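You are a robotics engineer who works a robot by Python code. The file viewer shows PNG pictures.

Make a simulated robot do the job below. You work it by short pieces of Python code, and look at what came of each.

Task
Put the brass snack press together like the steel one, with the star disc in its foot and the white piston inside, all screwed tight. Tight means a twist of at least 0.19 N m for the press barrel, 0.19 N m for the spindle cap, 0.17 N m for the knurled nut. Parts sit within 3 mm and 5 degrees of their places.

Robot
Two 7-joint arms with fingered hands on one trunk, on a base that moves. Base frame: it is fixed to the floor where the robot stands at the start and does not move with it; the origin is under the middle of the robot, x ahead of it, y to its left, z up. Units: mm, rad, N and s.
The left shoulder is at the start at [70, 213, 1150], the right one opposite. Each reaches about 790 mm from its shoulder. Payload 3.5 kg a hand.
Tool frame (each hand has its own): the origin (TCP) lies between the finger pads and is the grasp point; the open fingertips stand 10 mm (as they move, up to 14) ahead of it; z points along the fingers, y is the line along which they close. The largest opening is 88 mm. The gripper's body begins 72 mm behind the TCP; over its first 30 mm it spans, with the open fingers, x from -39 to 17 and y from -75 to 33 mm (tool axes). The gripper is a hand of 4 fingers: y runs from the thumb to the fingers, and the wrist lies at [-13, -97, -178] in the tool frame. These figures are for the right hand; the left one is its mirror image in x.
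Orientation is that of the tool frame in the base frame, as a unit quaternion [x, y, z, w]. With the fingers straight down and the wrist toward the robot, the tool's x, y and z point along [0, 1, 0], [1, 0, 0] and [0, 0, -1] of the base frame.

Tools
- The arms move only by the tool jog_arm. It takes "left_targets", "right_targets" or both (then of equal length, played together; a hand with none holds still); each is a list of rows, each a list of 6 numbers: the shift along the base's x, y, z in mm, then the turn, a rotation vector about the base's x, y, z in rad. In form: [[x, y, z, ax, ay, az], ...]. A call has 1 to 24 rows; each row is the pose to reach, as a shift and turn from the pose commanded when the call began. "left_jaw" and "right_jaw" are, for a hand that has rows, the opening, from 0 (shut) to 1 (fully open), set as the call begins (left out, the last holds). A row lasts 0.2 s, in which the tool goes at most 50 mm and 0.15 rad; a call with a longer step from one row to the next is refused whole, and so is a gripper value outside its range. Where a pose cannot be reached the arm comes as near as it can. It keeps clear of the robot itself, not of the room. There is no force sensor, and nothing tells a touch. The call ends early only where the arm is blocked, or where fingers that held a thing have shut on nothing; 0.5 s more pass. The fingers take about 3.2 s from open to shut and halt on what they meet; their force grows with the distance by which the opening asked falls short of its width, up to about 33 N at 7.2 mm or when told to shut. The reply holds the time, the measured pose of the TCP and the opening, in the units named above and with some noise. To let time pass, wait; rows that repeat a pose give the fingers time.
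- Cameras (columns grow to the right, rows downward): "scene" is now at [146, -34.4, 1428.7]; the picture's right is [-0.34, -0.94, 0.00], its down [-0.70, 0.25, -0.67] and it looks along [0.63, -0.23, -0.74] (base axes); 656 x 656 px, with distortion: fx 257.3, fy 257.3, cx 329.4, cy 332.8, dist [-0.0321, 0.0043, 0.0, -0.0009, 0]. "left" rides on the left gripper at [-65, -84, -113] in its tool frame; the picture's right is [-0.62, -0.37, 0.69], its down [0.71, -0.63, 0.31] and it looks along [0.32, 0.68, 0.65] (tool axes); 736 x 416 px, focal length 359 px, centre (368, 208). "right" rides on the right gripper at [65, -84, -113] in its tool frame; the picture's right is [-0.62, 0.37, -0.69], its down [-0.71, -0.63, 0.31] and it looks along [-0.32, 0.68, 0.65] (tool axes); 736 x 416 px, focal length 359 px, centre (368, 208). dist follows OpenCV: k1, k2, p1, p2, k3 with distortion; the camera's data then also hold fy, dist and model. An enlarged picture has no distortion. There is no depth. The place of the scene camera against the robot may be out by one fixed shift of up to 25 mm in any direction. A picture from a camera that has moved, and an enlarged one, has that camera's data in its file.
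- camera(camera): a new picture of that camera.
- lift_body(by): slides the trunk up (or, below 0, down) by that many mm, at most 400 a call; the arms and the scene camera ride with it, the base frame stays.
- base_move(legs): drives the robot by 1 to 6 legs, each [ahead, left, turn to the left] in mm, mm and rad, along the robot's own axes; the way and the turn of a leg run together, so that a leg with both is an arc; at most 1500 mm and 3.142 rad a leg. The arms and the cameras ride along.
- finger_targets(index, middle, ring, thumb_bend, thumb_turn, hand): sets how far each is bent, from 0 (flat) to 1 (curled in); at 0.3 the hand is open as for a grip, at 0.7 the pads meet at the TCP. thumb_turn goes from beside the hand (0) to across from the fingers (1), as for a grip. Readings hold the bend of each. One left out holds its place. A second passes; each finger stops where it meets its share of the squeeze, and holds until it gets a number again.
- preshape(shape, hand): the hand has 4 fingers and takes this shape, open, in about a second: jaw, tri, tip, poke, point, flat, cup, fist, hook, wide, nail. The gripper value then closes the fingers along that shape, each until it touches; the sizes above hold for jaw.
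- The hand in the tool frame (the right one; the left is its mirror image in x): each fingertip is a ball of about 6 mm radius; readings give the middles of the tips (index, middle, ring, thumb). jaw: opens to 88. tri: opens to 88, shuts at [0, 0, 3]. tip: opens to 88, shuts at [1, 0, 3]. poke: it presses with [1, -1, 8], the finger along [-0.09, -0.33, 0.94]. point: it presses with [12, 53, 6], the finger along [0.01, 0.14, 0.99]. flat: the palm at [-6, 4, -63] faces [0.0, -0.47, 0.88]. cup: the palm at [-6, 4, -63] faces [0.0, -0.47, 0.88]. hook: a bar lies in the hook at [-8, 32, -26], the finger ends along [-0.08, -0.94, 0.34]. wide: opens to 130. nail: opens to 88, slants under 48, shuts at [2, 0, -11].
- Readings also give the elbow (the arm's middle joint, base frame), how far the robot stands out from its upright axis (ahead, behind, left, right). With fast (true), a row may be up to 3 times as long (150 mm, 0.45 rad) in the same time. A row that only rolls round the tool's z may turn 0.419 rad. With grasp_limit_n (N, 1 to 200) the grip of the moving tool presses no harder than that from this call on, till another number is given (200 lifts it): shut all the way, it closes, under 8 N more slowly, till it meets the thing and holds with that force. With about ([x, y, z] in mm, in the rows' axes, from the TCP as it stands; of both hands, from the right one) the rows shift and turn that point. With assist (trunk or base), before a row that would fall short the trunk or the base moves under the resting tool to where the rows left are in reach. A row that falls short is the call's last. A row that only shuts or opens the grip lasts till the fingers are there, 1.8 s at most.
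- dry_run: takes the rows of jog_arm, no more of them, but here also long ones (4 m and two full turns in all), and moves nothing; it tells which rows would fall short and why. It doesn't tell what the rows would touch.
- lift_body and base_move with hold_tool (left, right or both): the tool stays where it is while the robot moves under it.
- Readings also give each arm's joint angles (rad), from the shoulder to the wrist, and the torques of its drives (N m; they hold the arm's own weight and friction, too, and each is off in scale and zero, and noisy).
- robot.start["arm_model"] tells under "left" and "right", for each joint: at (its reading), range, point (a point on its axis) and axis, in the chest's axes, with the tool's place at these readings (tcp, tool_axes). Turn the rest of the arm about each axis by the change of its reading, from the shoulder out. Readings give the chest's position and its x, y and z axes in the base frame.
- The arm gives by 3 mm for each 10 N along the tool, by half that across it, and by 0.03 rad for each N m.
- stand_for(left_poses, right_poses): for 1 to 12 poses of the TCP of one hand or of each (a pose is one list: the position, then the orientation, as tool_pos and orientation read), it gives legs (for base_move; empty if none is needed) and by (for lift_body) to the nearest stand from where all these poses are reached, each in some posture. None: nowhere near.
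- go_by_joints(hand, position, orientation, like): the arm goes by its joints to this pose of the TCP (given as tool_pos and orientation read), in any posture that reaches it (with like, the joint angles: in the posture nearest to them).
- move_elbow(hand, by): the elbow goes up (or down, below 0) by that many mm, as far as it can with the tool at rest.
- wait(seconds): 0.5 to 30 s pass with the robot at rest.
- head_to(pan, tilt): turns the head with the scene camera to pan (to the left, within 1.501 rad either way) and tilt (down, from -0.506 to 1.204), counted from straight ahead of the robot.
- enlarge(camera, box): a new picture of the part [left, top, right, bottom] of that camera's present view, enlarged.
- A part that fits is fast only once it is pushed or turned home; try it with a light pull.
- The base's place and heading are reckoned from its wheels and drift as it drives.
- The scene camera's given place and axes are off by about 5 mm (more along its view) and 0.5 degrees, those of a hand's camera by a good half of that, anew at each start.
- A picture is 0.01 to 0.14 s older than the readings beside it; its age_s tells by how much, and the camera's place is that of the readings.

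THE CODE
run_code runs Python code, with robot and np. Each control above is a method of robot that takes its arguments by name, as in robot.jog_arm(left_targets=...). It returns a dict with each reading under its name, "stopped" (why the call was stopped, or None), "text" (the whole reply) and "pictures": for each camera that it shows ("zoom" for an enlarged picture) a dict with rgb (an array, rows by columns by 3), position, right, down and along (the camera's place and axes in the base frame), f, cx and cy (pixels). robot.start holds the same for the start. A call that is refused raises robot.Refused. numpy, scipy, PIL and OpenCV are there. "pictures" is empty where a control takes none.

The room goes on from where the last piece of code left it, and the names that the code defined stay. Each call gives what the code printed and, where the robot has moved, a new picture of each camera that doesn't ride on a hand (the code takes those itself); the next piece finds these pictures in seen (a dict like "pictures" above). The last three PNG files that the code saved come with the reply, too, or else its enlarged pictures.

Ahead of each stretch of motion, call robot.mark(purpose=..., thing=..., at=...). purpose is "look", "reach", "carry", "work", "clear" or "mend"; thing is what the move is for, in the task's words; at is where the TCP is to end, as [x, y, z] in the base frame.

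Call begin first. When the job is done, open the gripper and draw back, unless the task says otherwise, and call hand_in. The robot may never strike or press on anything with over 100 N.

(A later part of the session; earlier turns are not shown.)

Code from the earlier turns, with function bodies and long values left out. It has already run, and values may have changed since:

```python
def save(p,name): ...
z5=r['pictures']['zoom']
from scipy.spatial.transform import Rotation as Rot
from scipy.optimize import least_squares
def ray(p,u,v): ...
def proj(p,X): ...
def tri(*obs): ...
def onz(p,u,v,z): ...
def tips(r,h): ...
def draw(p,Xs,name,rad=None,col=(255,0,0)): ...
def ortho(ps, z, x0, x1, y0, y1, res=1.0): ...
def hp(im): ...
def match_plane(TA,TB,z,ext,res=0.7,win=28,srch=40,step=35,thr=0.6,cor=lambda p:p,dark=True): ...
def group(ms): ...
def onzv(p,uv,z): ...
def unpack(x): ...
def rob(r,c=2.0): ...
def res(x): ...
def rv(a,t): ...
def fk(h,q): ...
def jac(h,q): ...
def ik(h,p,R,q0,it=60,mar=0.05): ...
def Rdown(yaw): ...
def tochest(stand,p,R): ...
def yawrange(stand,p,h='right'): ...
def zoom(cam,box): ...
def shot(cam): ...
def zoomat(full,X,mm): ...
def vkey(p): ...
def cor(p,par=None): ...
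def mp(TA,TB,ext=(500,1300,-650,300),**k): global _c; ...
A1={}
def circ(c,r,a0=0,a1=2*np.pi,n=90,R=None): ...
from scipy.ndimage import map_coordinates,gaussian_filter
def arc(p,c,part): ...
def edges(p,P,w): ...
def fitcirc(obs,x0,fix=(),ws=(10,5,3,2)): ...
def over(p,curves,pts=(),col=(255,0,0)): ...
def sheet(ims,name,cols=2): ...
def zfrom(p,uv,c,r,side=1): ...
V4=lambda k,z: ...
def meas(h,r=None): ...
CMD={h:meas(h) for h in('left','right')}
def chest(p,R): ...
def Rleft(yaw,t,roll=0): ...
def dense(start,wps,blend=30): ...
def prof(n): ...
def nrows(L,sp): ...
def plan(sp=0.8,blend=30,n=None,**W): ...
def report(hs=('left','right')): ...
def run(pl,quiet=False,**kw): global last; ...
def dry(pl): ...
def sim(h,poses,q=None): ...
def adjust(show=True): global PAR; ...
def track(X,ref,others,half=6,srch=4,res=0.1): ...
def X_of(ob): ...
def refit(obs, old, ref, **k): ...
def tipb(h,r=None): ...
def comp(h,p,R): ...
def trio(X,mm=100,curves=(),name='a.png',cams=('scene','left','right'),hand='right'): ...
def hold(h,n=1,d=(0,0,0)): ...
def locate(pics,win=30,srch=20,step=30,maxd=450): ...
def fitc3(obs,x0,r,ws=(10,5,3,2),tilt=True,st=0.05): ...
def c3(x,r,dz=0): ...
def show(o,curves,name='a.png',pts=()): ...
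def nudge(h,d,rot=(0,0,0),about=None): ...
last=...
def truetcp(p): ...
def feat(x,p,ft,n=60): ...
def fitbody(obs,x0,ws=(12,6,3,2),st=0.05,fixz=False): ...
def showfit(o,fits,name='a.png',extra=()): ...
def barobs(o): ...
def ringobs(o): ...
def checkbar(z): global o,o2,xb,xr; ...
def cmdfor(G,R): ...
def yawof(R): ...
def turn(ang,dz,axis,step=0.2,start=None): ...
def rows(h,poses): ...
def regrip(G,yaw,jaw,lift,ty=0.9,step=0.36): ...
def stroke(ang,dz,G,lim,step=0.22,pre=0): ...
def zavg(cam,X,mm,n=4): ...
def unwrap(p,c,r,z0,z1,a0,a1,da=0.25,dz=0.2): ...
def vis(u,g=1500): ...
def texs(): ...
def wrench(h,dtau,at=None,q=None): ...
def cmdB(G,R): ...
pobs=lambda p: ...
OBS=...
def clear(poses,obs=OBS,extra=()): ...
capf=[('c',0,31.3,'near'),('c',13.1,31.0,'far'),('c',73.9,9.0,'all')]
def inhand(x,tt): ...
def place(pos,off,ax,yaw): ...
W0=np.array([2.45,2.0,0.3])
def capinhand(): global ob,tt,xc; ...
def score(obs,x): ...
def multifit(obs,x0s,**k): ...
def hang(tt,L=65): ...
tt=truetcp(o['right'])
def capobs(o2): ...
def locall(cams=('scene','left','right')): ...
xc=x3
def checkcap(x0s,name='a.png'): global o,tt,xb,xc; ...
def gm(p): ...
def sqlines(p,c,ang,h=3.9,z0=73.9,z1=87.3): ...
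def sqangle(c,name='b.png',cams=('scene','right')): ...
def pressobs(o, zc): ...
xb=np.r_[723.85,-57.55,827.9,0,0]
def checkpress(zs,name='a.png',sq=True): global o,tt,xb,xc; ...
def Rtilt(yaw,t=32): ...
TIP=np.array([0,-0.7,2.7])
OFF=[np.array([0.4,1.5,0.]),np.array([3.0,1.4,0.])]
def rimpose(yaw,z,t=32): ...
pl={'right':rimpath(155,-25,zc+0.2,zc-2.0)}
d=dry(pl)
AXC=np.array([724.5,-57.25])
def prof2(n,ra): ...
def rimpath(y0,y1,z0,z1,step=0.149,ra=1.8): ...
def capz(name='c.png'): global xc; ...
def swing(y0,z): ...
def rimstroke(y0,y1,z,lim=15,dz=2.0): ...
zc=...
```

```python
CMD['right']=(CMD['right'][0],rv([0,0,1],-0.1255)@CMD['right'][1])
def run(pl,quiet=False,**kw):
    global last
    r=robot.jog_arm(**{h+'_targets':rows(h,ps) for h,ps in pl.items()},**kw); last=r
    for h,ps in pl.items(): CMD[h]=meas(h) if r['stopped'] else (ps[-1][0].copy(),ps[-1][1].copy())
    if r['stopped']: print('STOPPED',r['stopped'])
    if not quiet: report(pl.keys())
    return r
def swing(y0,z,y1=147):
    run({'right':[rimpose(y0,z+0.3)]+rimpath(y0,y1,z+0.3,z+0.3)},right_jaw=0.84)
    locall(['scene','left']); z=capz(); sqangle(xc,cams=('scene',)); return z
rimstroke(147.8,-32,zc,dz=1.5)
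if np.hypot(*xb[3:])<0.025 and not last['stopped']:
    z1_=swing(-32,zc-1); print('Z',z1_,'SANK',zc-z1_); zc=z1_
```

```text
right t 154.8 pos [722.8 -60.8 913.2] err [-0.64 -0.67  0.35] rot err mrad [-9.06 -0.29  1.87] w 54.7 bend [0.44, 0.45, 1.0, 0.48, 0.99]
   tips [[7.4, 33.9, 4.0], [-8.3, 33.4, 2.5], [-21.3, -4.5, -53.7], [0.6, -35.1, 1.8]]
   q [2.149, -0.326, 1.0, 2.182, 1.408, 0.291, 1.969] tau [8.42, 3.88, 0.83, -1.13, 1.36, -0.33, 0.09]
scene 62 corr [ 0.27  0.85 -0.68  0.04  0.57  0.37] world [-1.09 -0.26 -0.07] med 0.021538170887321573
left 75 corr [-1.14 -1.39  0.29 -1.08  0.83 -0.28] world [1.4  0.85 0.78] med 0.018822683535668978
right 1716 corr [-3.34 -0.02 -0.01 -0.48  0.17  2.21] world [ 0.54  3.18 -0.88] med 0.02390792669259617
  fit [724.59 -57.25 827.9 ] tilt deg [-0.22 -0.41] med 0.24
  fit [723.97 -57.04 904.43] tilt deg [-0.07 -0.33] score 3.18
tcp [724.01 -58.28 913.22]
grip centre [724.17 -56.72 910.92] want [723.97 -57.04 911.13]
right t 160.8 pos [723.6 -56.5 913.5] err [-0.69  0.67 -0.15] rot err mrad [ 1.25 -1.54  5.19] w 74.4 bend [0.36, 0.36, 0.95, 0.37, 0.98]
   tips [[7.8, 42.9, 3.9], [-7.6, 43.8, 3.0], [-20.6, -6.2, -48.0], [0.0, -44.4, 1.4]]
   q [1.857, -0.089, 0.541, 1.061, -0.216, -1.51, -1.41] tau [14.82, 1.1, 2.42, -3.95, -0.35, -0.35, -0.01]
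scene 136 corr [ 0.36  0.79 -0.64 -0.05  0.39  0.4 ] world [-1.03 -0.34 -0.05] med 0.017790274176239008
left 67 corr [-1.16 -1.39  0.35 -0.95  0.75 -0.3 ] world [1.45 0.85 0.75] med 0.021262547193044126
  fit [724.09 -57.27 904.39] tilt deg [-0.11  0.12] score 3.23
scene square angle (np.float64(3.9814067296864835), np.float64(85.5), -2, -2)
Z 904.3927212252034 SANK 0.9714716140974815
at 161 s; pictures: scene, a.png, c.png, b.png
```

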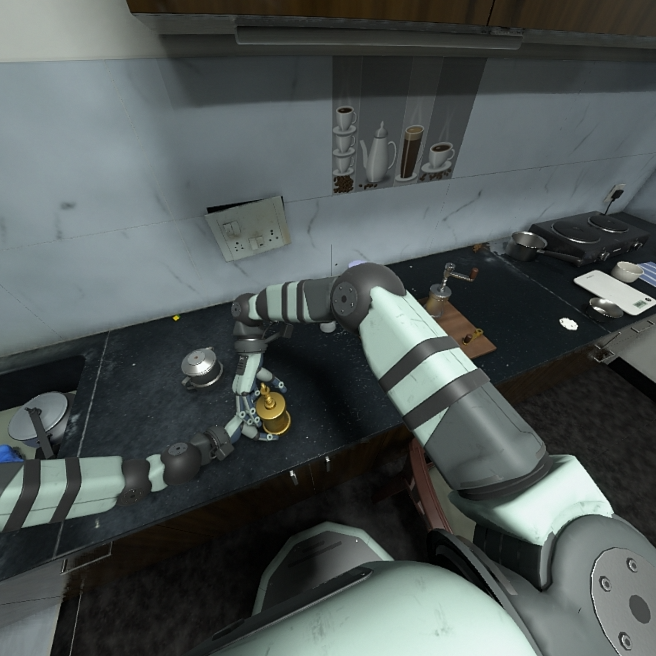

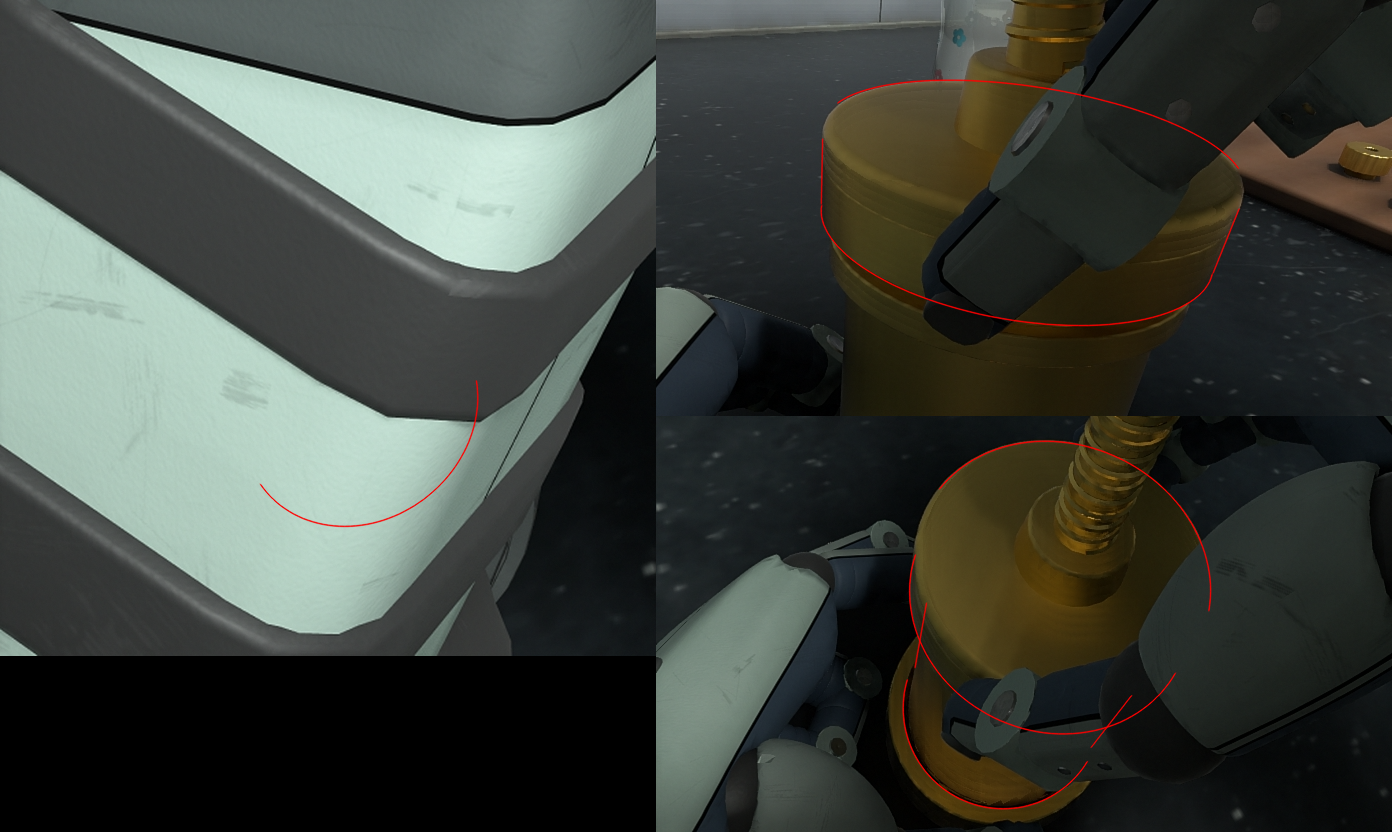

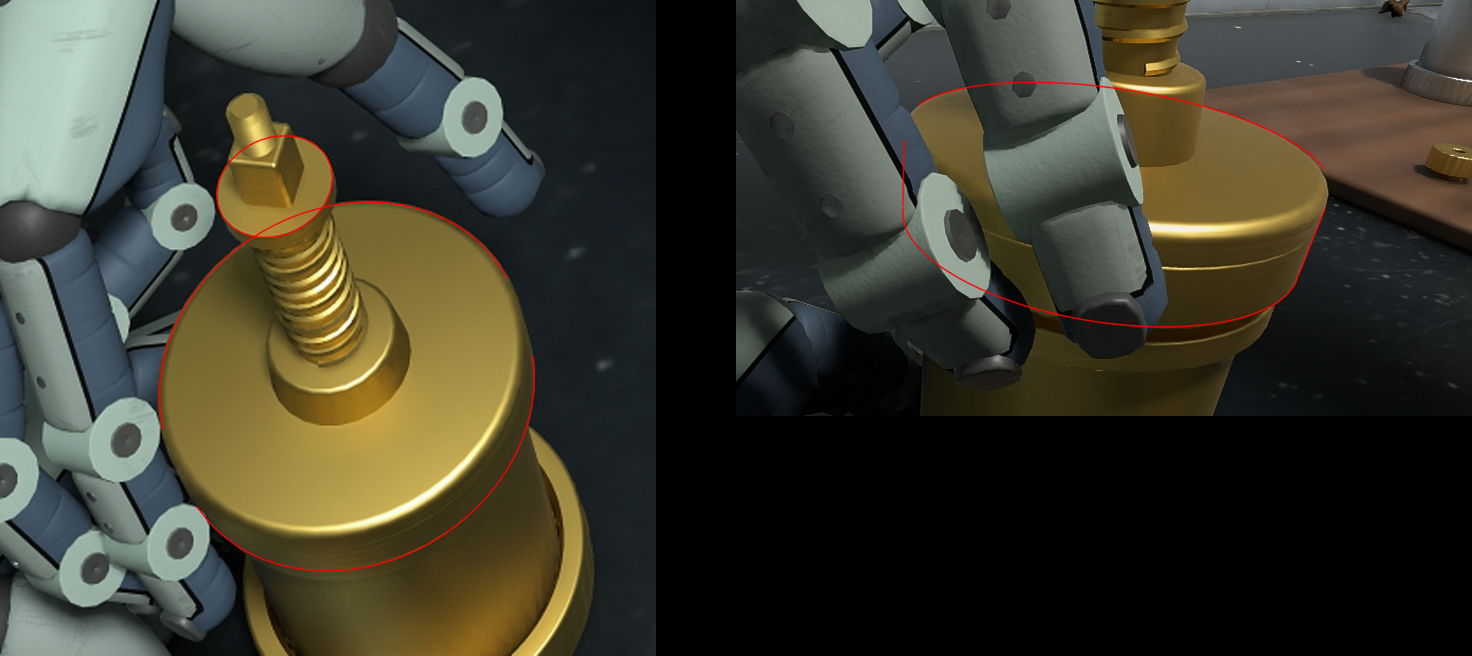

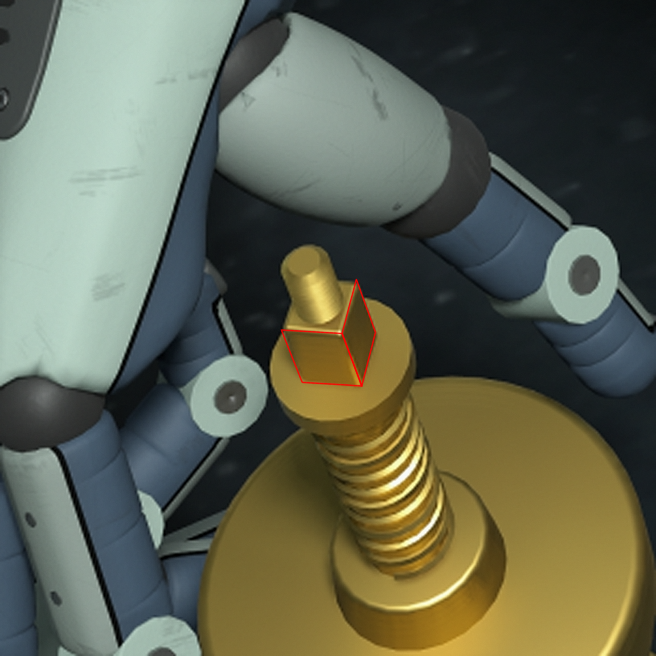

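```python
def sqfit(c,cam,a0=None):
    p=zoomat(shot(cam),c[:3]+[0,0,82],50 if cam=='scene' else 38); g=np.sqrt(gm(p)); best=(-1,)
    du,dv=np.meshgrid(np.arange(-24,25,1.5),np.arange(-24,25,1.5)); du=du.ravel(); dv=dv.ravel()
    uv=proj(cor(p),feat(np.r_[c[:3],0,0],cor(p),('c',73.9,9,(-2.2,2.2)),120)); s=map_coordinates(g,[uv[:,1]+dv[:,None],uv[:,0]+du[:,None]],order=1).mean(1); k=s.argmax(); u0,v0=du[k],dv[k]
    du,dv=np.meshgrid(np.arange(-3,3.1,1)+u0,np.arange(-3,3.1,1)+v0); du=du.ravel(); dv=dv.ravel()
    for ang in np.arange(0,90,1.):
        uv=proj(cor(p),np.vstack(sqlines(p,c,ang,h=3.8))); s=map_coordinates(g,[uv[:,1]+dv[:,None],uv[:,0]+du[:,None]],order=1).mean(1); k=s.argmax()
        if s[k]>best[0]: best=(s[k],ang,du[k],dv[k])
    q=dict(p); q['cx']+=best[2]; q['cy']+=best[3]; print(cam,'square',np.round(best,1))
    return best[1],over(q,sqlines(p,c,best[1],h=3.8)),p
a0,im0,p0_=sqfit(xc,'right')
def ringtex():
    f=shot('scene'); return unwrap(zavg('scene',np.r_[xb[:2],828],100,2),xb,32.6,821.5,835,170,300)
rt0=ringtex(); tauL0=np.array(last['left_joint torques']); report(['left'])
rimstroke(147,-3,zc,lim=20,dz=1.3); report(['left'])
a1,im1,p1_=sqfit(xc,'right'); print('cap turned',(a0-a1)%90,'mod 90, hand 150')
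sheet([im0,im1,p0_,p1_],'b.png')
```

```text
right square [  2.   63.  -23.   13.5]
left t 160.8 pos [719.8 -56.8 833.4] err [1.13 0.62 1.35] rot err mrad [-0.69 -5.12  1.23] w 56.1 bend [0.39, 0.42, 1.0, 0.51, 1.0]
   tips [[-6.3, 38.9, 5.2], [6.8, 37.5, 2.2], [20.9, -2.7, -55.1], [-0.2, -33.5, 3.0]]
   q [1.566, 0.616, 0.627, 1.976, -0.508, 0.26, -0.67] tau [12.52, 1.43, 3.52, 2.24, -1.34, -0.03, 0.03]
right t 166.3 pos [722.1 -58.8 911.9] err [-2.14  1.22 -0.18] rot err mrad [ 0.1   2.36 23.63] w 52.9 bend [0.45, 0.44, 1.0, 0.49, 1.0]
   tips [[7.4, 33.3, 4.3], [-6.5, 33.8, 4.5], [-21.4, -3.3, -54.6], [-2.5, -33.8, 1.7]]
   q [2.166, 0.003, 0.857, 2.349, 0.988, 0.761, 1.23] tau [9.73, 2.18, 0.59, -1.26, 0.95, -0.18, 0.28]
scene 169 corr [ 0.41  1.   -0.61  0.22  0.4   0.48] world [-1.16 -0.39 -0.21] med 0.018413556931353672
left 64 corr [-0.98 -0.36  0.42 -0.67  1.99 -1.33] world [ 0.82  0.76 -0.08] med 0.02432270202870216
right 983 corr [-2.14 -0.98  1.35 -0.33  2.86  1.56] world [ 0.83  2.42 -0.91] med 0.0238106736490833
  fit [724.65 -57.35 827.9 ] tilt deg [-0.33 -0.7 ] med 0.14
  fit [724.72 -57.1  902.86] tilt deg [-0.63 -1.93] score 2.99
tcp [724.57 -57.93 913.21]
grip centre [723.9  -56.48 910.92] want [724.72 -57.1  909.56]
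left t 166.3 pos [719.4 -57.2 833.9] err [0.73 0.22 1.85] rot err mrad [ -1.91  -1.6  -13.41] w 57.1 bend [0.39, 0.41, 1.0, 0.51, 1.0]
   tips [[-6.3, 38.9, 5.2], [6.2, 38.0, 3.7], [20.9, -2.7, -55.1], [1.9, -31.9, 3.0]]
   q [1.569, 0.611, 0.625, 1.963, -0.501, 0.239, -0.661] tau [12.04, 1.75, 2.86, 1.35, -1.02, 0.24, 0.12]
right square [ 3.1 33.   5.5 -4.5]
cap turned 30.0 mod 90, hand 150
at 166 s; pictures: scene, a.png, b.png
```

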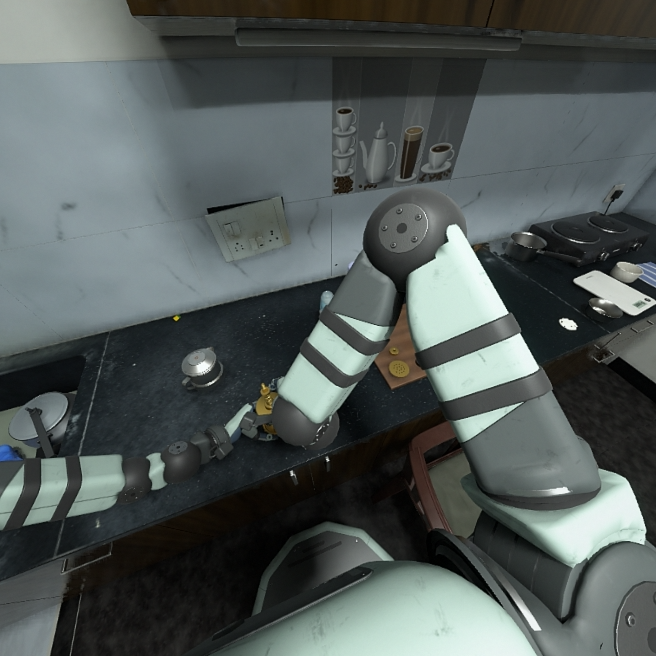

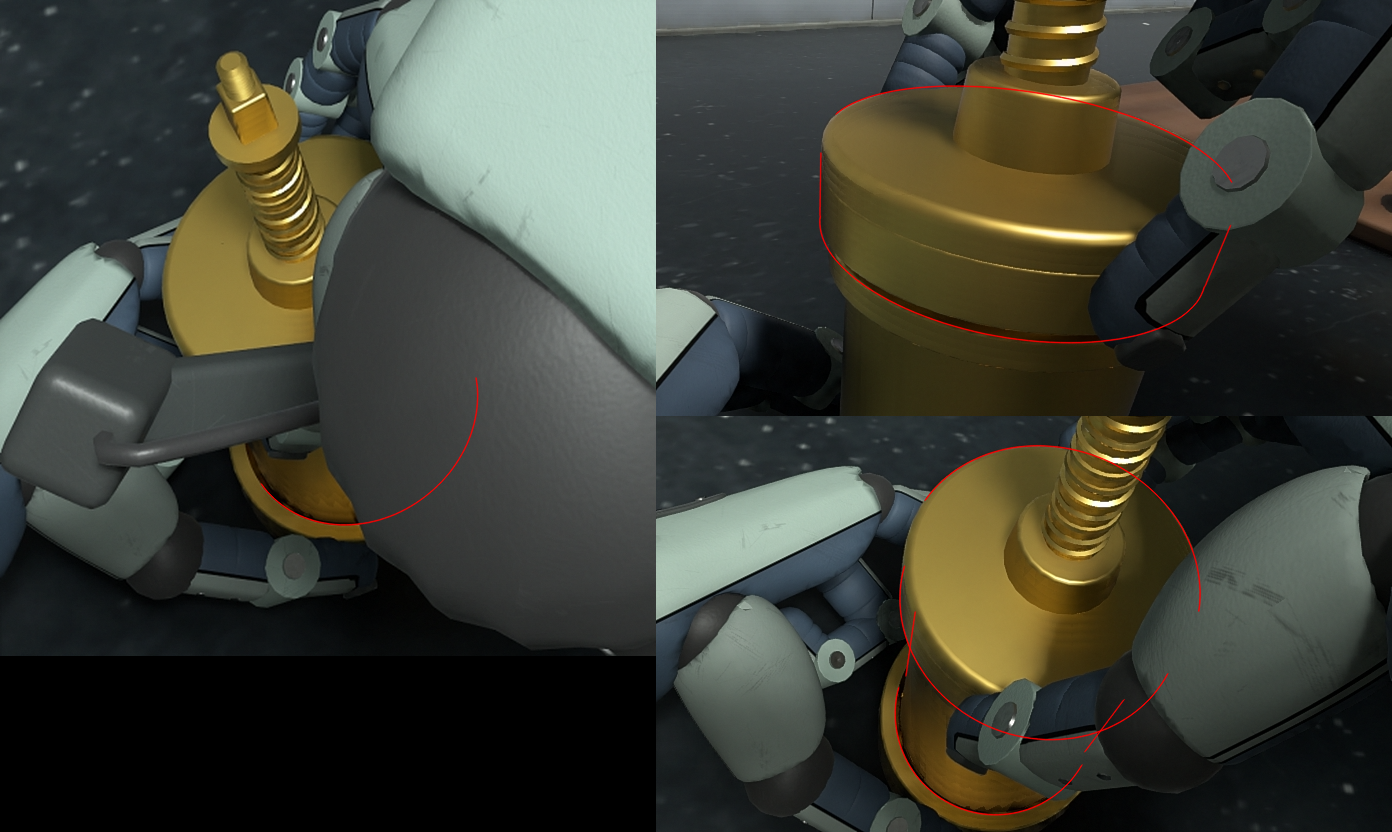

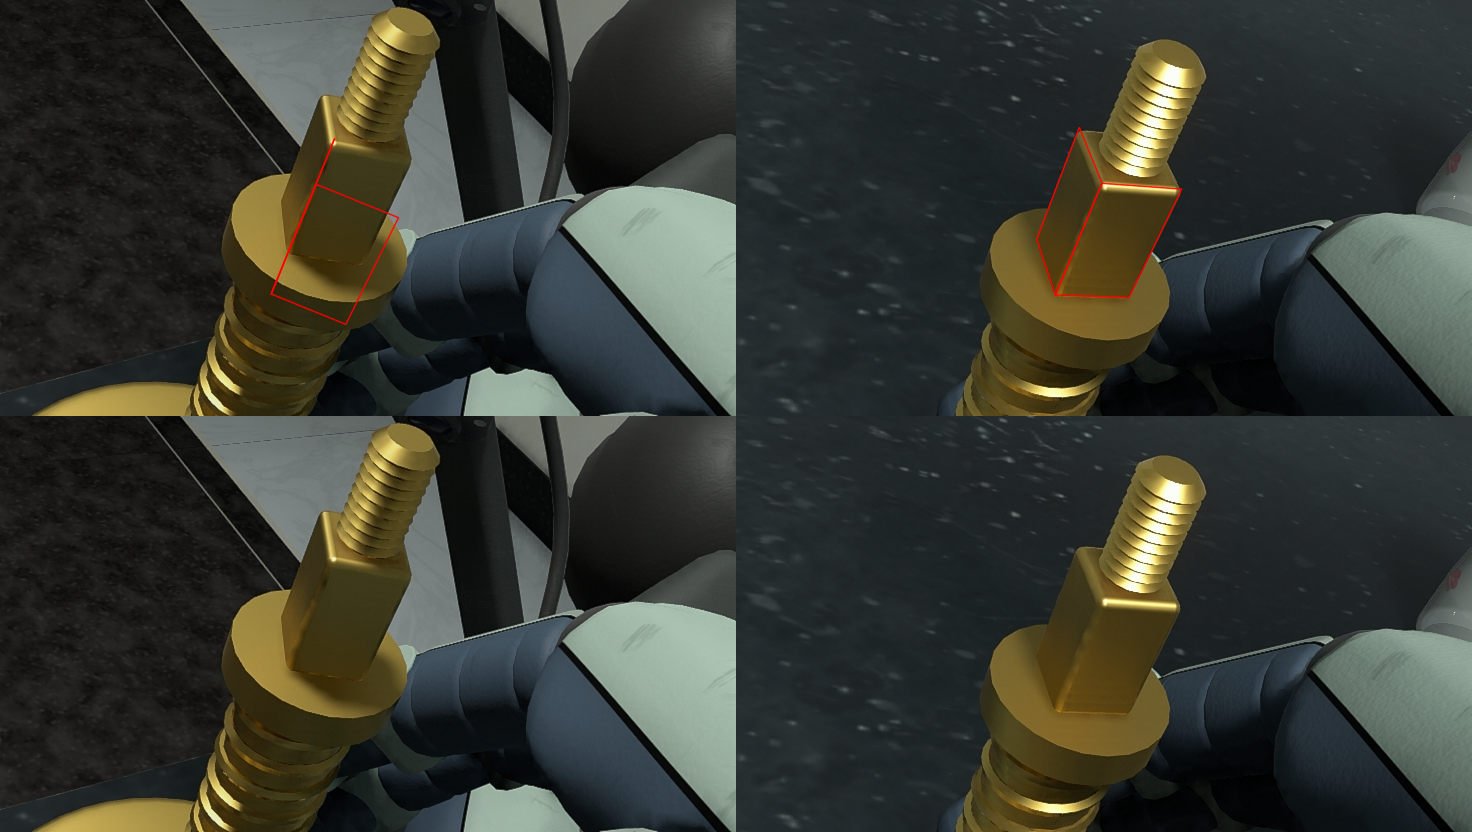

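```python
hb=tri((cor(A1['s_crank']),424,230),(cor(z5),517,205))[0]
hub=fitcirc([(p,'all') for p in (A1['s_crank'],z5)],(*hb,10.5),ws=(6,3,2))[0]; print('hub',hub)
kn=tri((cor(A1['s_crank']),271,303),(cor(z5),427,235))[0]; adir=np.degrees(np.arctan2(*(kn-hub[:3])[1::-1])); print(kn,adir)
p0,R0_=CMD['right']; Rk=Rdown(np.radians(adir-90)); g=cmdB(np.r_[hub[:2],848],Rk)[0]
pl=plan(sp=0.85,blend=35,right=[(p0+[0,-3,35],R0_),(p0+[0,-60,55],R0_),(g+[-30,5,75],Rk),(g+[0,0,30],Rk),(g,Rk)])
pl['right']=[(p0+[0,0,0.5],R0_)]+pl['right']
OBS['press']=((724.2,-57.2),32,917); OBS['spindle']=((724.2,-57.2),9,1002)
print(len(pl['right']),clear(pl['right'][4:])); d=dry(pl)
for p,R in pl['right'][:7]: print([np.round(R.T@(np.r_[xc[:2],903.5+z]-p-W0)) for z in(13,72,98)])
```

```text
hub [ 991.02 -640.76  845.69   10.54]
[ 952.65 -586.27  868.28] 125.15652960274264
21 {'steel': 69, 'steelsp': 89, 'bottle': 194, 'jar': 272, 'kettle': 255, 'steelknob': 31, 'press': 60, 'spindle': 66}
right hand would fall short: row 4, 5, 6, 7, 8, 9, 10, 11 (row 4: joint 4 at its end (1 is at the shoulder); short by 5.0 mm and 0.0 rad; another posture of the arm reaches the last pose; with assist the robot looks for a place from which the rows are in reach)
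right fingertips at the last pose, as now bent (base frame): [[1010.0, -618.0, 844.0], [1019.0, -629.0, 844.0], [997.0, -662.0, 903.0], [962.0, -665.0, 846.0]]
[array([ 3., -2., -3.]), array([ 34.,  -2., -53.]), array([ 48.,  -2., -75.])]
[array([-1., -2.,  4.]), array([ 30.,  -2., -46.]), array([ 44.,  -2., -68.])]
[array([-6., -3., 28.]), array([ 26.,  -3., -22.]), array([ 39.,  -3., -44.])]
[array([16., -5., 63.]), array([47., -5., 13.]), array([61., -5., -9.])]
[array([ 50., -16.,  86.]), array([ 80., -16.,  35.]), array([ 93., -15.,  13.])]
[array([ 90., -28.,  99.]), array([118., -27.,  47.]), array([130., -27.,  24.])]
[array([131., -37., 109.]), array([157., -35.,  56.]), array([169., -34.,  33.])]
at 166 s; pictures: scene
```

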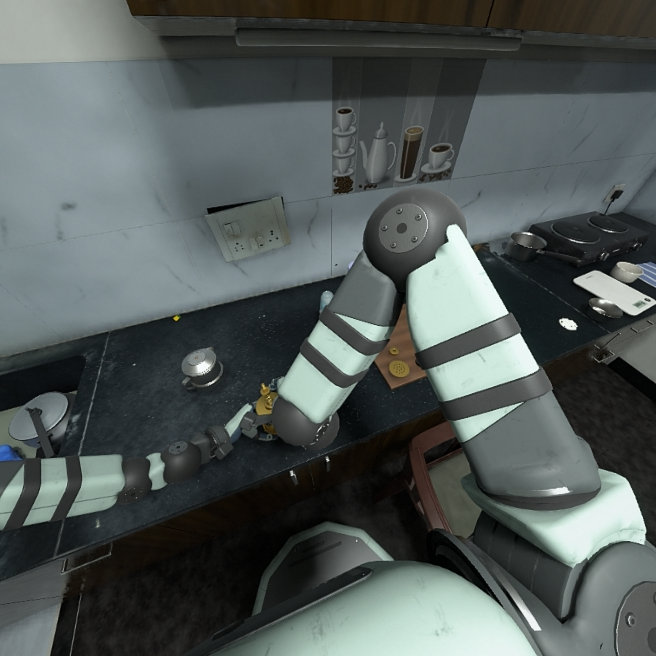

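```python
pl=plan(sp=0.8,blend=25,right=[(p0+[1,-4,26],R0_),(p0+[8,-48,32],Rtilt(2,30)),(p0+[60,-90,32],Rtilt(10,24))])
pl['right']=[(p0+[0,0,0.5],R0_)]+pl['right']; d=dry(pl)
for p,R in pl['right']: print([np.round(R.T@(np.r_[xc[:2],903.5+z]-p-W0)) for z in(13,72,98)])
if 'every row is in reach' in d['text']:
    robot.mark(purpose='clear',thing='spindle cap',at=[float(v) for v in pl['right'][-1][0]])
    r=run(pl,right_jaw=0.84); report(['left'])
    pl=plan(sp=0.85,blend=40,right=[(g+[-35,15,78],Rk),(g+[0,0,35],Rk),(g,Rk)]); print(clear(pl['right'])); d=dry(pl)
    if 'every row is in reach' in d['text'] and not r['stopped']:
        robot.mark(purpose='reach',thing='crank',at=[float(v) for v in g-[0,0,4]])
        r=run(pl,right_jaw=0.4)
        xb=np.r_[724.3,-57.3,827.9,0,0]; xc=np.r_[724.2,-57.3,904,0,0]
        locall(['scene','left']); print(capz()); SQ,im,_=sqfit(xc,'scene'); sheet([im],'b.png')
        ob=trio(hub[:3]+[-15,20,0],110,[hub],hand=None)
```

```text
every row is in reach
right fingertips at the last pose, as now bent (base frame): [[815.0, -136.0, 944.0], [818.0, -148.0, 938.0], [788.0, -192.0, 986.0], [751.0, -158.0, 941.0]]
[array([ 3., -2., -3.]), array([ 34.,  -2., -53.]), array([ 48.,  -2., -75.])]
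[array([-0., -2.,  4.]), array([ 31.,  -2., -46.]), array([ 45.,  -2., -68.])]
[array([ 0., -5., 25.]), array([ 31.,  -5., -26.]), array([ 45.,  -5., -48.])]
[array([ 28., -11.,  47.]), array([ 57., -11.,  -4.]), array([ 70., -11., -26.])]
[array([ 56., -31.,  59.]), array([ 82., -31.,   6.]), array([ 94., -31., -17.])]
[array([ 74., -42.,  65.]), array([ 99., -42.,  11.]), array([109., -42., -13.])]
[array([ 80., -45.,  66.]), array([104., -45.,  12.]), array([115., -45., -11.])]
right t 169.2 pos [ 783.2 -152.3  943.4] err [-1.04 -2.28 -0.68] rot err mrad [ 0.19 -0.69 -0.96] w 74.5 bend [0.37, 0.36, 0.95, 0.37, 0.98]
   tips [[6.9, 42.1, 3.2], [-7.3, 43.2, 4.2], [-20.1, -5.6, -47.1], [-0.1, -44.2, 2.9]]
   q [2.26, 0.705, 0.766, 2.37, 0.674, 0.545, 0.154] tau [10.29, -1.57, 3.81, -1.34, -0.25, 0.35, 0.01]
left t 169.2 pos [719.8 -57.  833.3] err [1.13 0.42 1.25] rot err mrad [-1.82 -7.72 -0.67] w 57.0 bend [0.39, 0.42, 1.0, 0.51, 0.99]
   tips [[-6.3, 38.9, 5.2], [7.3, 36.0, 3.3], [20.9, -2.7, -55.1], [-0.5, -33.7, 3.0]]
   q [1.562, 0.616, 0.625, 1.97, -0.511, 0.257, -0.674] tau [12.53, 0.64, 4.21, 2.12, -2.01, -0.18, 0.1]
{'steel': 69, 'steelsp': 89, 'bottle': 157, 'jar': 252, 'kettle': 247, 'steelknob': 31, 'press': 70, 'spindle': 88}
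every row is in reach
right fingertips at the last pose, as now bent (base frame): [[1018.0, -613.0, 844.0], [1027.0, -624.0, 844.0], [995.0, -664.0, 895.0], [952.0, -669.0, 845.0]]
right t 173.6 pos [ 987.5 -645.1  848. ] err [-1.07 -2.34  0.3 ] rot err mrad [-3.62 -2.63  3.06] w 33.9 bend [0.54, 0.54, 0.95, 0.55, 1.0]
   tips [[6.7, 23.4, 2.1], [-8.2, 22.7, 2.3], [-20.9, -6.1, -45.7], [-0.4, -24.3, 3.3]]
   q [1.539, 1.129, 0.735, 0.499, 0.112, -0.96, -1.557] tau [9.36, 0.44, 1.47, -4.0, -0.48, 0.0, -0.01]
scene 245 corr [ 0.31  0.76 -0.52  0.05  0.4   0.38] world [-0.92 -0.3  -0.13] med 0.015154490568910748
left 68 corr [ 0.22 -0.12 -1.17 -0.08  0.11 -1.12] world [-0.85  0.12  0.84] med 0.022939936771540874
  fit [723.77 -57.19 903.56] tilt deg [0.15 0.29] score 3.63
903.5628246749612
scene square [ 4.  40.   2.5 -3. ]
at 174 s; pictures: scene, c.png, b.png, a.png
```

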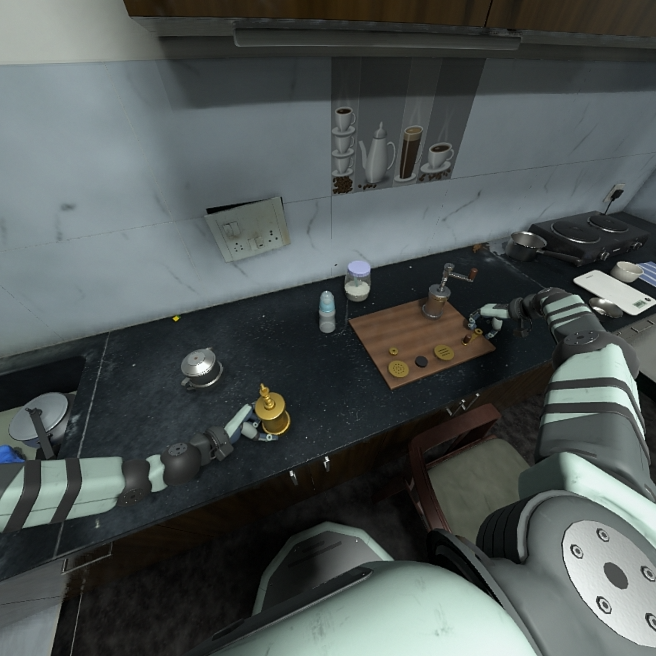

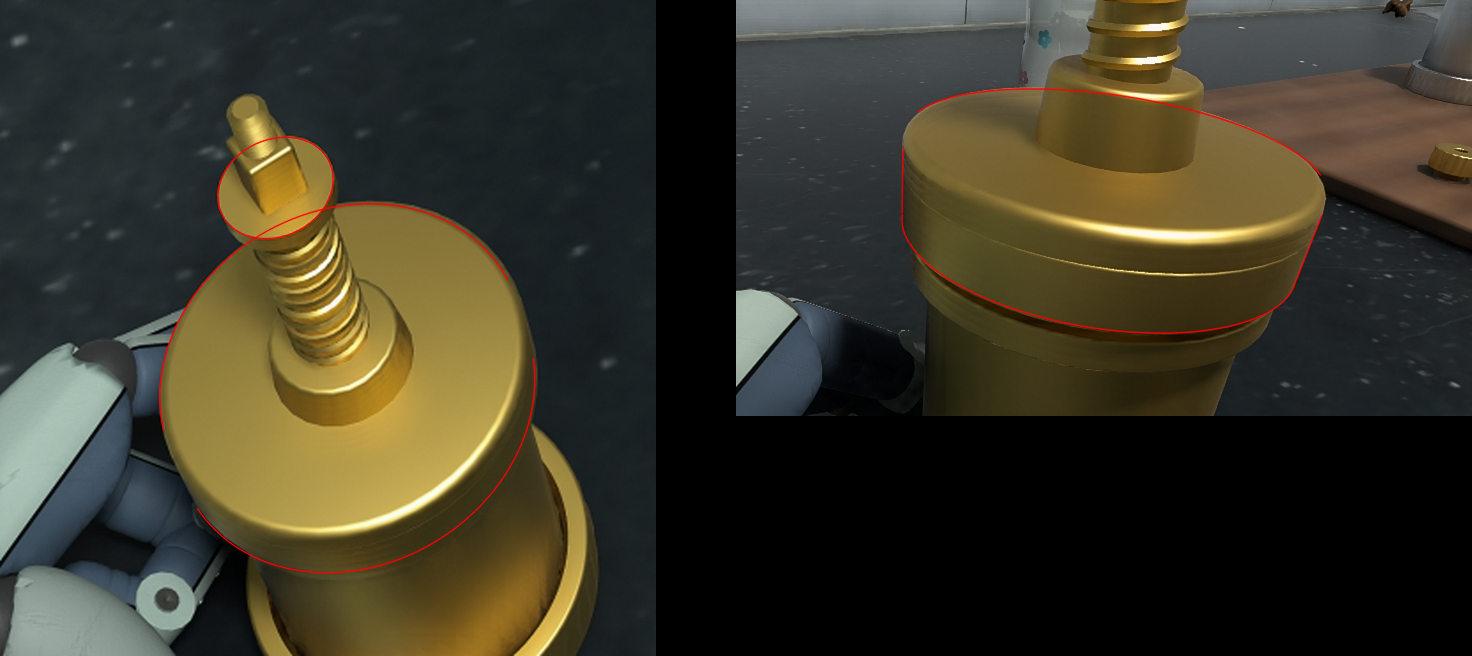

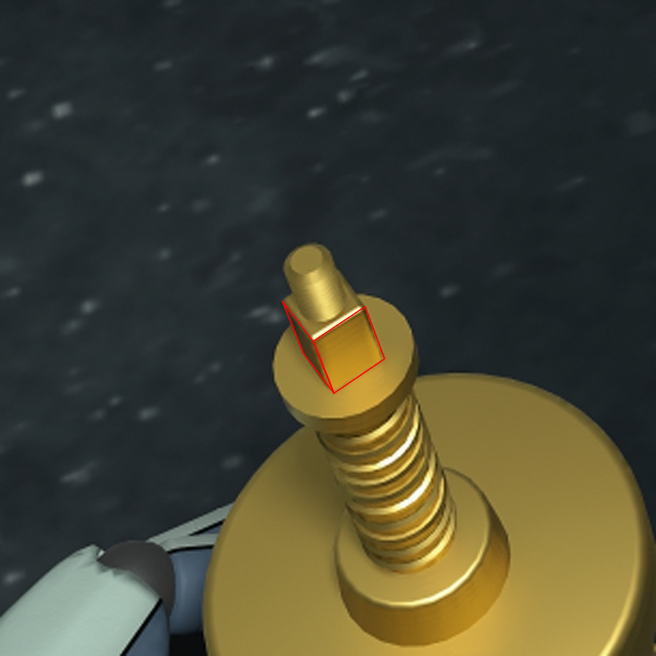

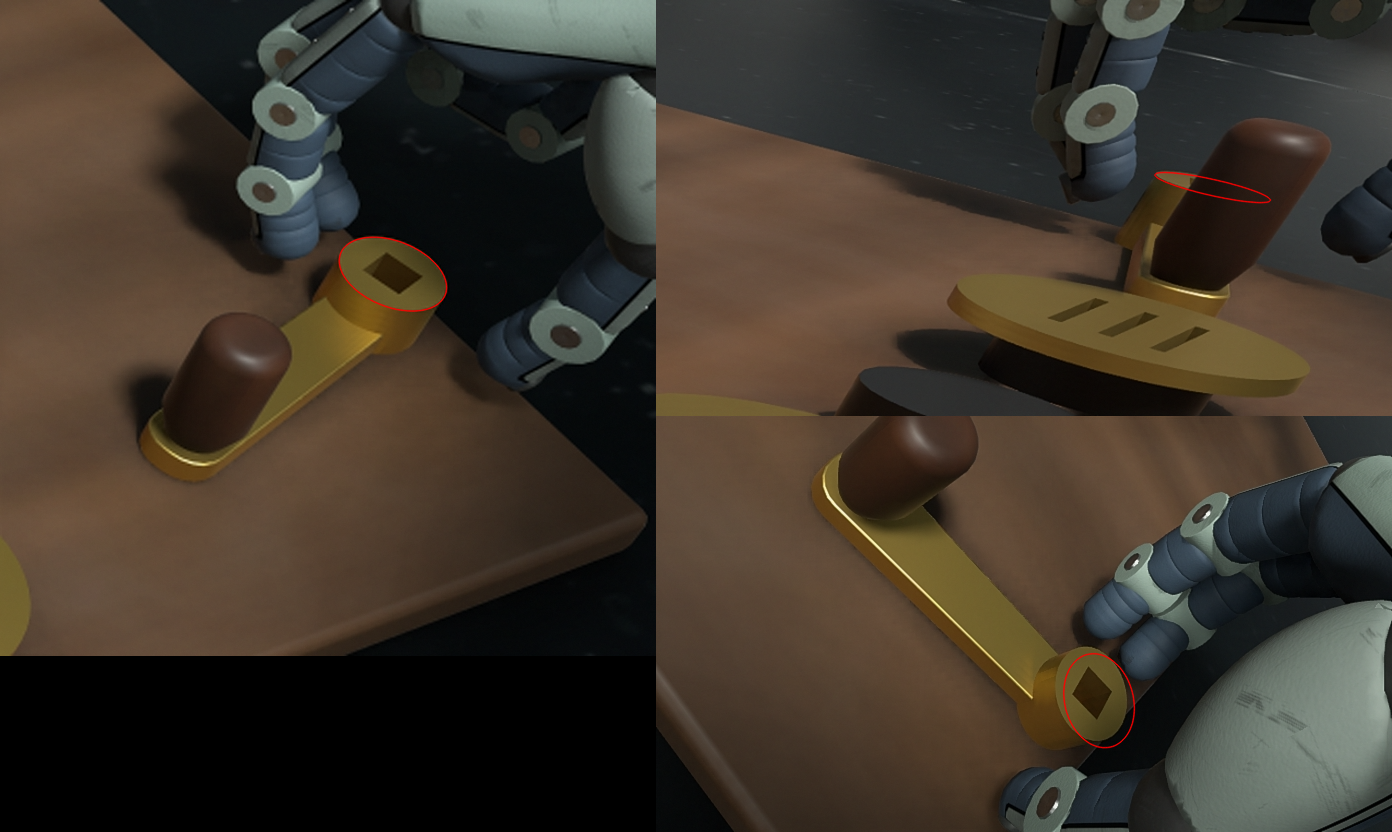

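```python
pz=zoomat(ob['right_full'],hub[:3]+[-2,3,-3],40); tt=truetcp(pz)
xh=fitbody([(pz,('c',0,10.5,'all')),(pz,('c',-13.4,10.5,(-0.3,1.35)))],hub[:3]+[-1.5,2,0],ws=(20,10,5,3,2),st=0.001)
print(inhand(xh,tt))
im1,_=ortho(cor(pz),xh[2],xh[0]-15,xh[0]+15,xh[1]-15,xh[1]+15,0.05)
im2,_=ortho(cor(ob['right']),xh[2]-8.4,xh[0]-60,xh[0]+30,xh[1]-20,xh[1]+70,0.15)
sheet([im1,im2,over(pz,[c3(xh,10.5),c3(xh,10.5,-13.4)])],'a.png')
```

```text
fit [ 987.56 -638.79  847.41] tilt deg [0.01 0.02] med 0.31
(array([2.35, 1.79, 0.17]), array([-0.,  0., -1.]))
at 174 s; pictures: a.png
```

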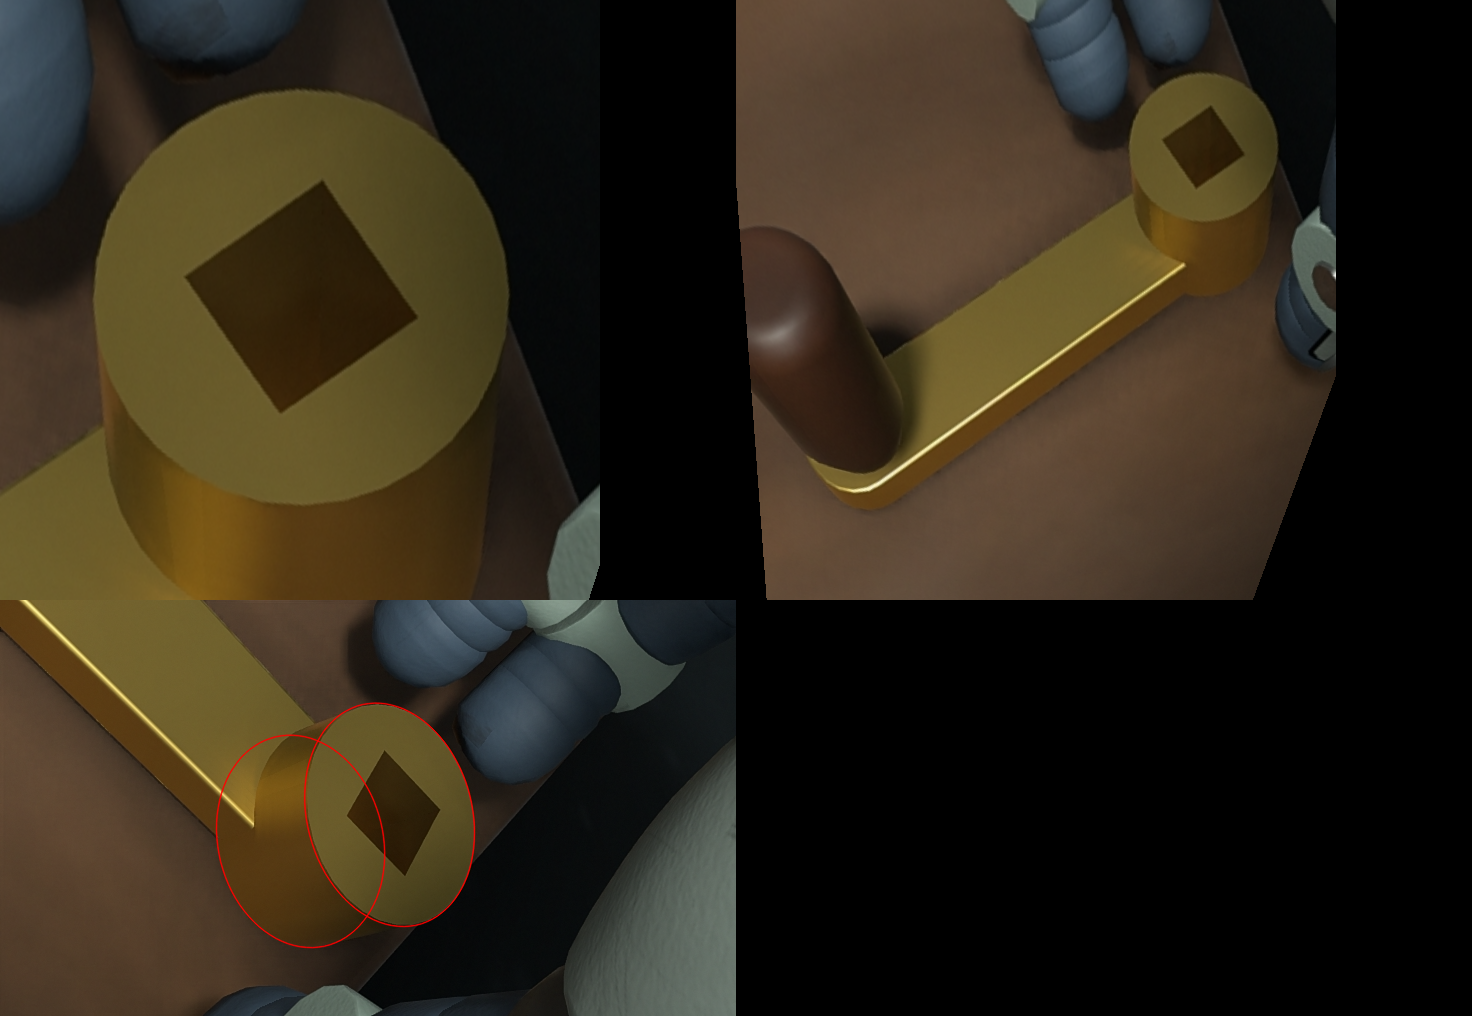

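```python
d=meas('right')[1]@[1.4,2.2,4.9]
a=nudge('right',d); r=run({'right':[nudge('right',d*0.7),a,a]},right_jaw=0,grasp_limit_n=7.5)
def crankcurves(x,p):
    R=Rot.from_rotvec([x[3],x[4],0]).as_matrix()@rv([0,0,1],x[5]); c=R.T@(p['position']-x[:3]); h=4.25
    C=np.array([[h,h,0],[-h,h,0],[-h,-h,0],[h,-h,0]]); s=np.sign(c[1])
    L=[circ([0,0,0],10.5)]+[np.linspace(C[i-1]*.9+C[i]*.1,C[i-1]*.1+C[i]*.9,14) for i in range(4)]
    L+=[np.linspace([18,-s*AW,AZ],[50,-s*AW,AZ],40),np.linspace([14,s*AW,AB],[62,s*AW,AB],40)]
    return [x[:3]+P@R.T for P in L]
AW,AZ,AB=7.5,-8.7,-13.3
def fit6(pics,curves,x0,ws=(12,6,3,2),st=0.2):
    x=np.array(x0,float); cs=[cor(p) for p in pics]
    for w in ws:
        D=[[edges(c,P,w) for P in curves(x,c)] for c in cs]
        f=lambda y: np.concatenate([((proj(c,P)-E)*n).sum(1)[ok] for c,d in zip(cs,D) for P,(E,n,ok) in zip(curves(y,c),d)])
        k=max(w/5,0.5)
        def g(y): e=f(y); return np.r_[np.sign(e)*k*np.sqrt(np.log1p((e/k)**2)),y[3:5]/st]
        x=least_squares(g,x,x_scale=[1,1,1,.03,.03,.03]).x
    sc=np.mean([np.minimum(map_coordinates(gm(p),proj(c,P).T[::-1],order=1),4).mean() for p,c in zip(pics,cs) for P in curves(x,c)])
    return x,sc
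def multi6(pics,curves,x0s,**k):
    x,sc=max((fit6(pics,curves,x0,**k) for x0 in x0s),key=lambda t:t[1]); print('  fit',x[:3],'tilt,yaw deg',np.degrees(x[3:]),'score',round(sc,2)); return x
def crankinhand():
    global ob,tt,xk
    Rm=meas('right')[1]; ob=trio(meas('right')[0]+Rm@[18,0,3],85,hand=None); tt=truetcp(ob['right']); yw=np.radians(yawof(Rm)+90)
    xk=multi6([ob['right']],crankcurves,[np.r_[tt+Rm@[dx,0.5,-2.5],0,0,yw+a] for a in(-0.1,0,0.1) for dx in(-1.5,1.5)])
    print('inhand',inhand(xk,tt),'yaw rel',np.degrees(xk[5]-yw)); show(ob,[]); sheet([ob['scene'],over(ob['right'],crankcurves(xk,cor(ob['right']))),ob['left']],'a.png')
crankinhand()
```

```text
right t 174.7 pos [ 988.4 -641.5  842.6] err [-1.17 -1.13 -0.19] rot err mrad [-2.7  -0.85  5.75] w 12.7 bend [0.63, 0.62, 0.95, 0.64, 1.0]
   tips [[7.0, 14.7, 2.8], [-6.5, 13.1, 3.9], [-20.9, -6.1, -45.7], [0.4, -15.0, 3.6]]
   q [1.515, 1.121, 0.752, 0.492, 0.101, -0.955, -1.548] tau [9.26, 1.32, 1.26, -3.74, -0.35, -0.05, 0.01]
  fit [ 989.75 -639.59  845.67] tilt,yaw deg [  0.12  -0.27 125.86] score 3.91
inhand (array([-0.73,  1.09, -2.6 ]), array([-0.  , -0.01, -1.  ])) yaw rel 0.37148282169394564
at 175 s; pictures: scene, a.png
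```

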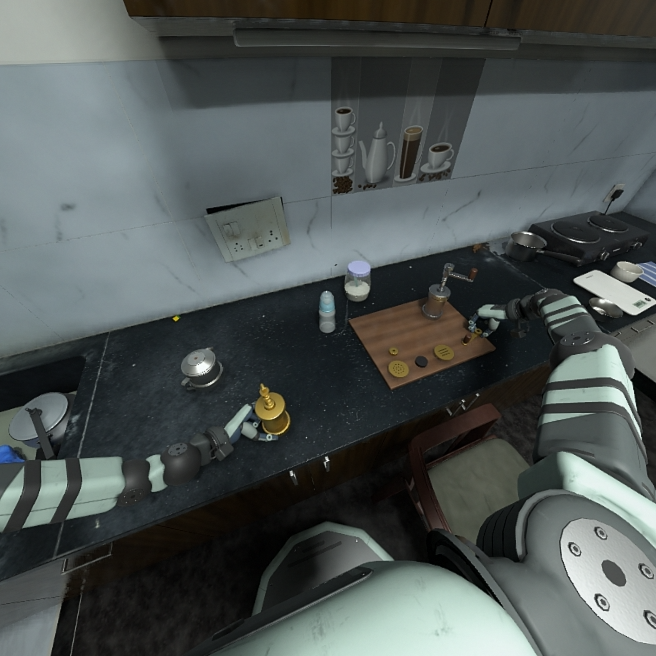

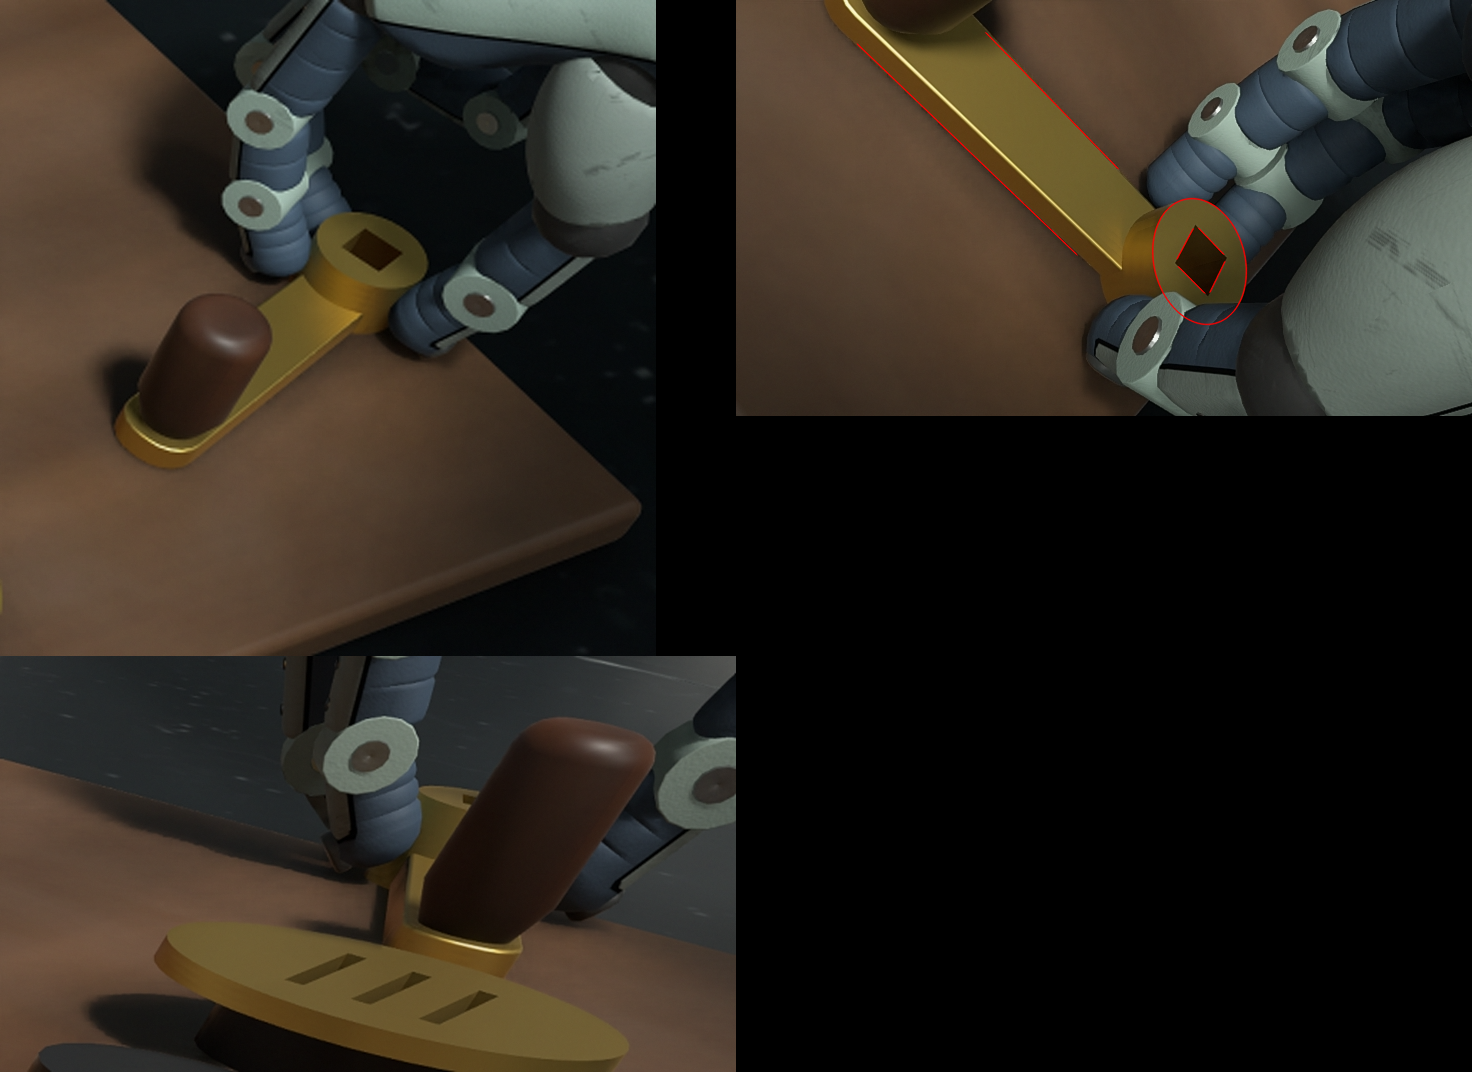

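```python
robot.mark(purpose='carry',thing='crank',at=[721.7,-59.3,988])
p0,R0_=CMD['right']
r=run({'right':[(p0+[0,0,z],R0_) for z in (0.3,1.2,3,6,9,11)]})
crankinhand()
```

```text
right t 176.4 pos [ 989.5 -641.9  853.5] err [-0.07 -1.53 -0.29] rot err mrad [-4.47  0.07  1.28] w 12.6 bend [0.64, 0.63, 1.0, 0.65, 1.0]
   tips [[7.5, 12.7, 2.6], [-6.5, 13.1, 3.9], [-20.9, -4.8, -54.0], [-0.3, -14.1, 3.3]]
   q [1.595, 1.136, 0.698, 0.538, 0.136, -0.942, -1.567] tau [9.03, -0.76, 2.07, -4.22, -0.66, -0.03, 0.05]
  fit [ 989.62 -638.32  855.68] tilt,yaw deg [ -7.79  -3.37 126.99] score 3.92
inhand (array([-0.  ,  1.33, -2.22]), array([ 0.14,  0.03, -0.99])) yaw rel 1.7597764251263197
at 176 s; pictures: scene, a.png
```

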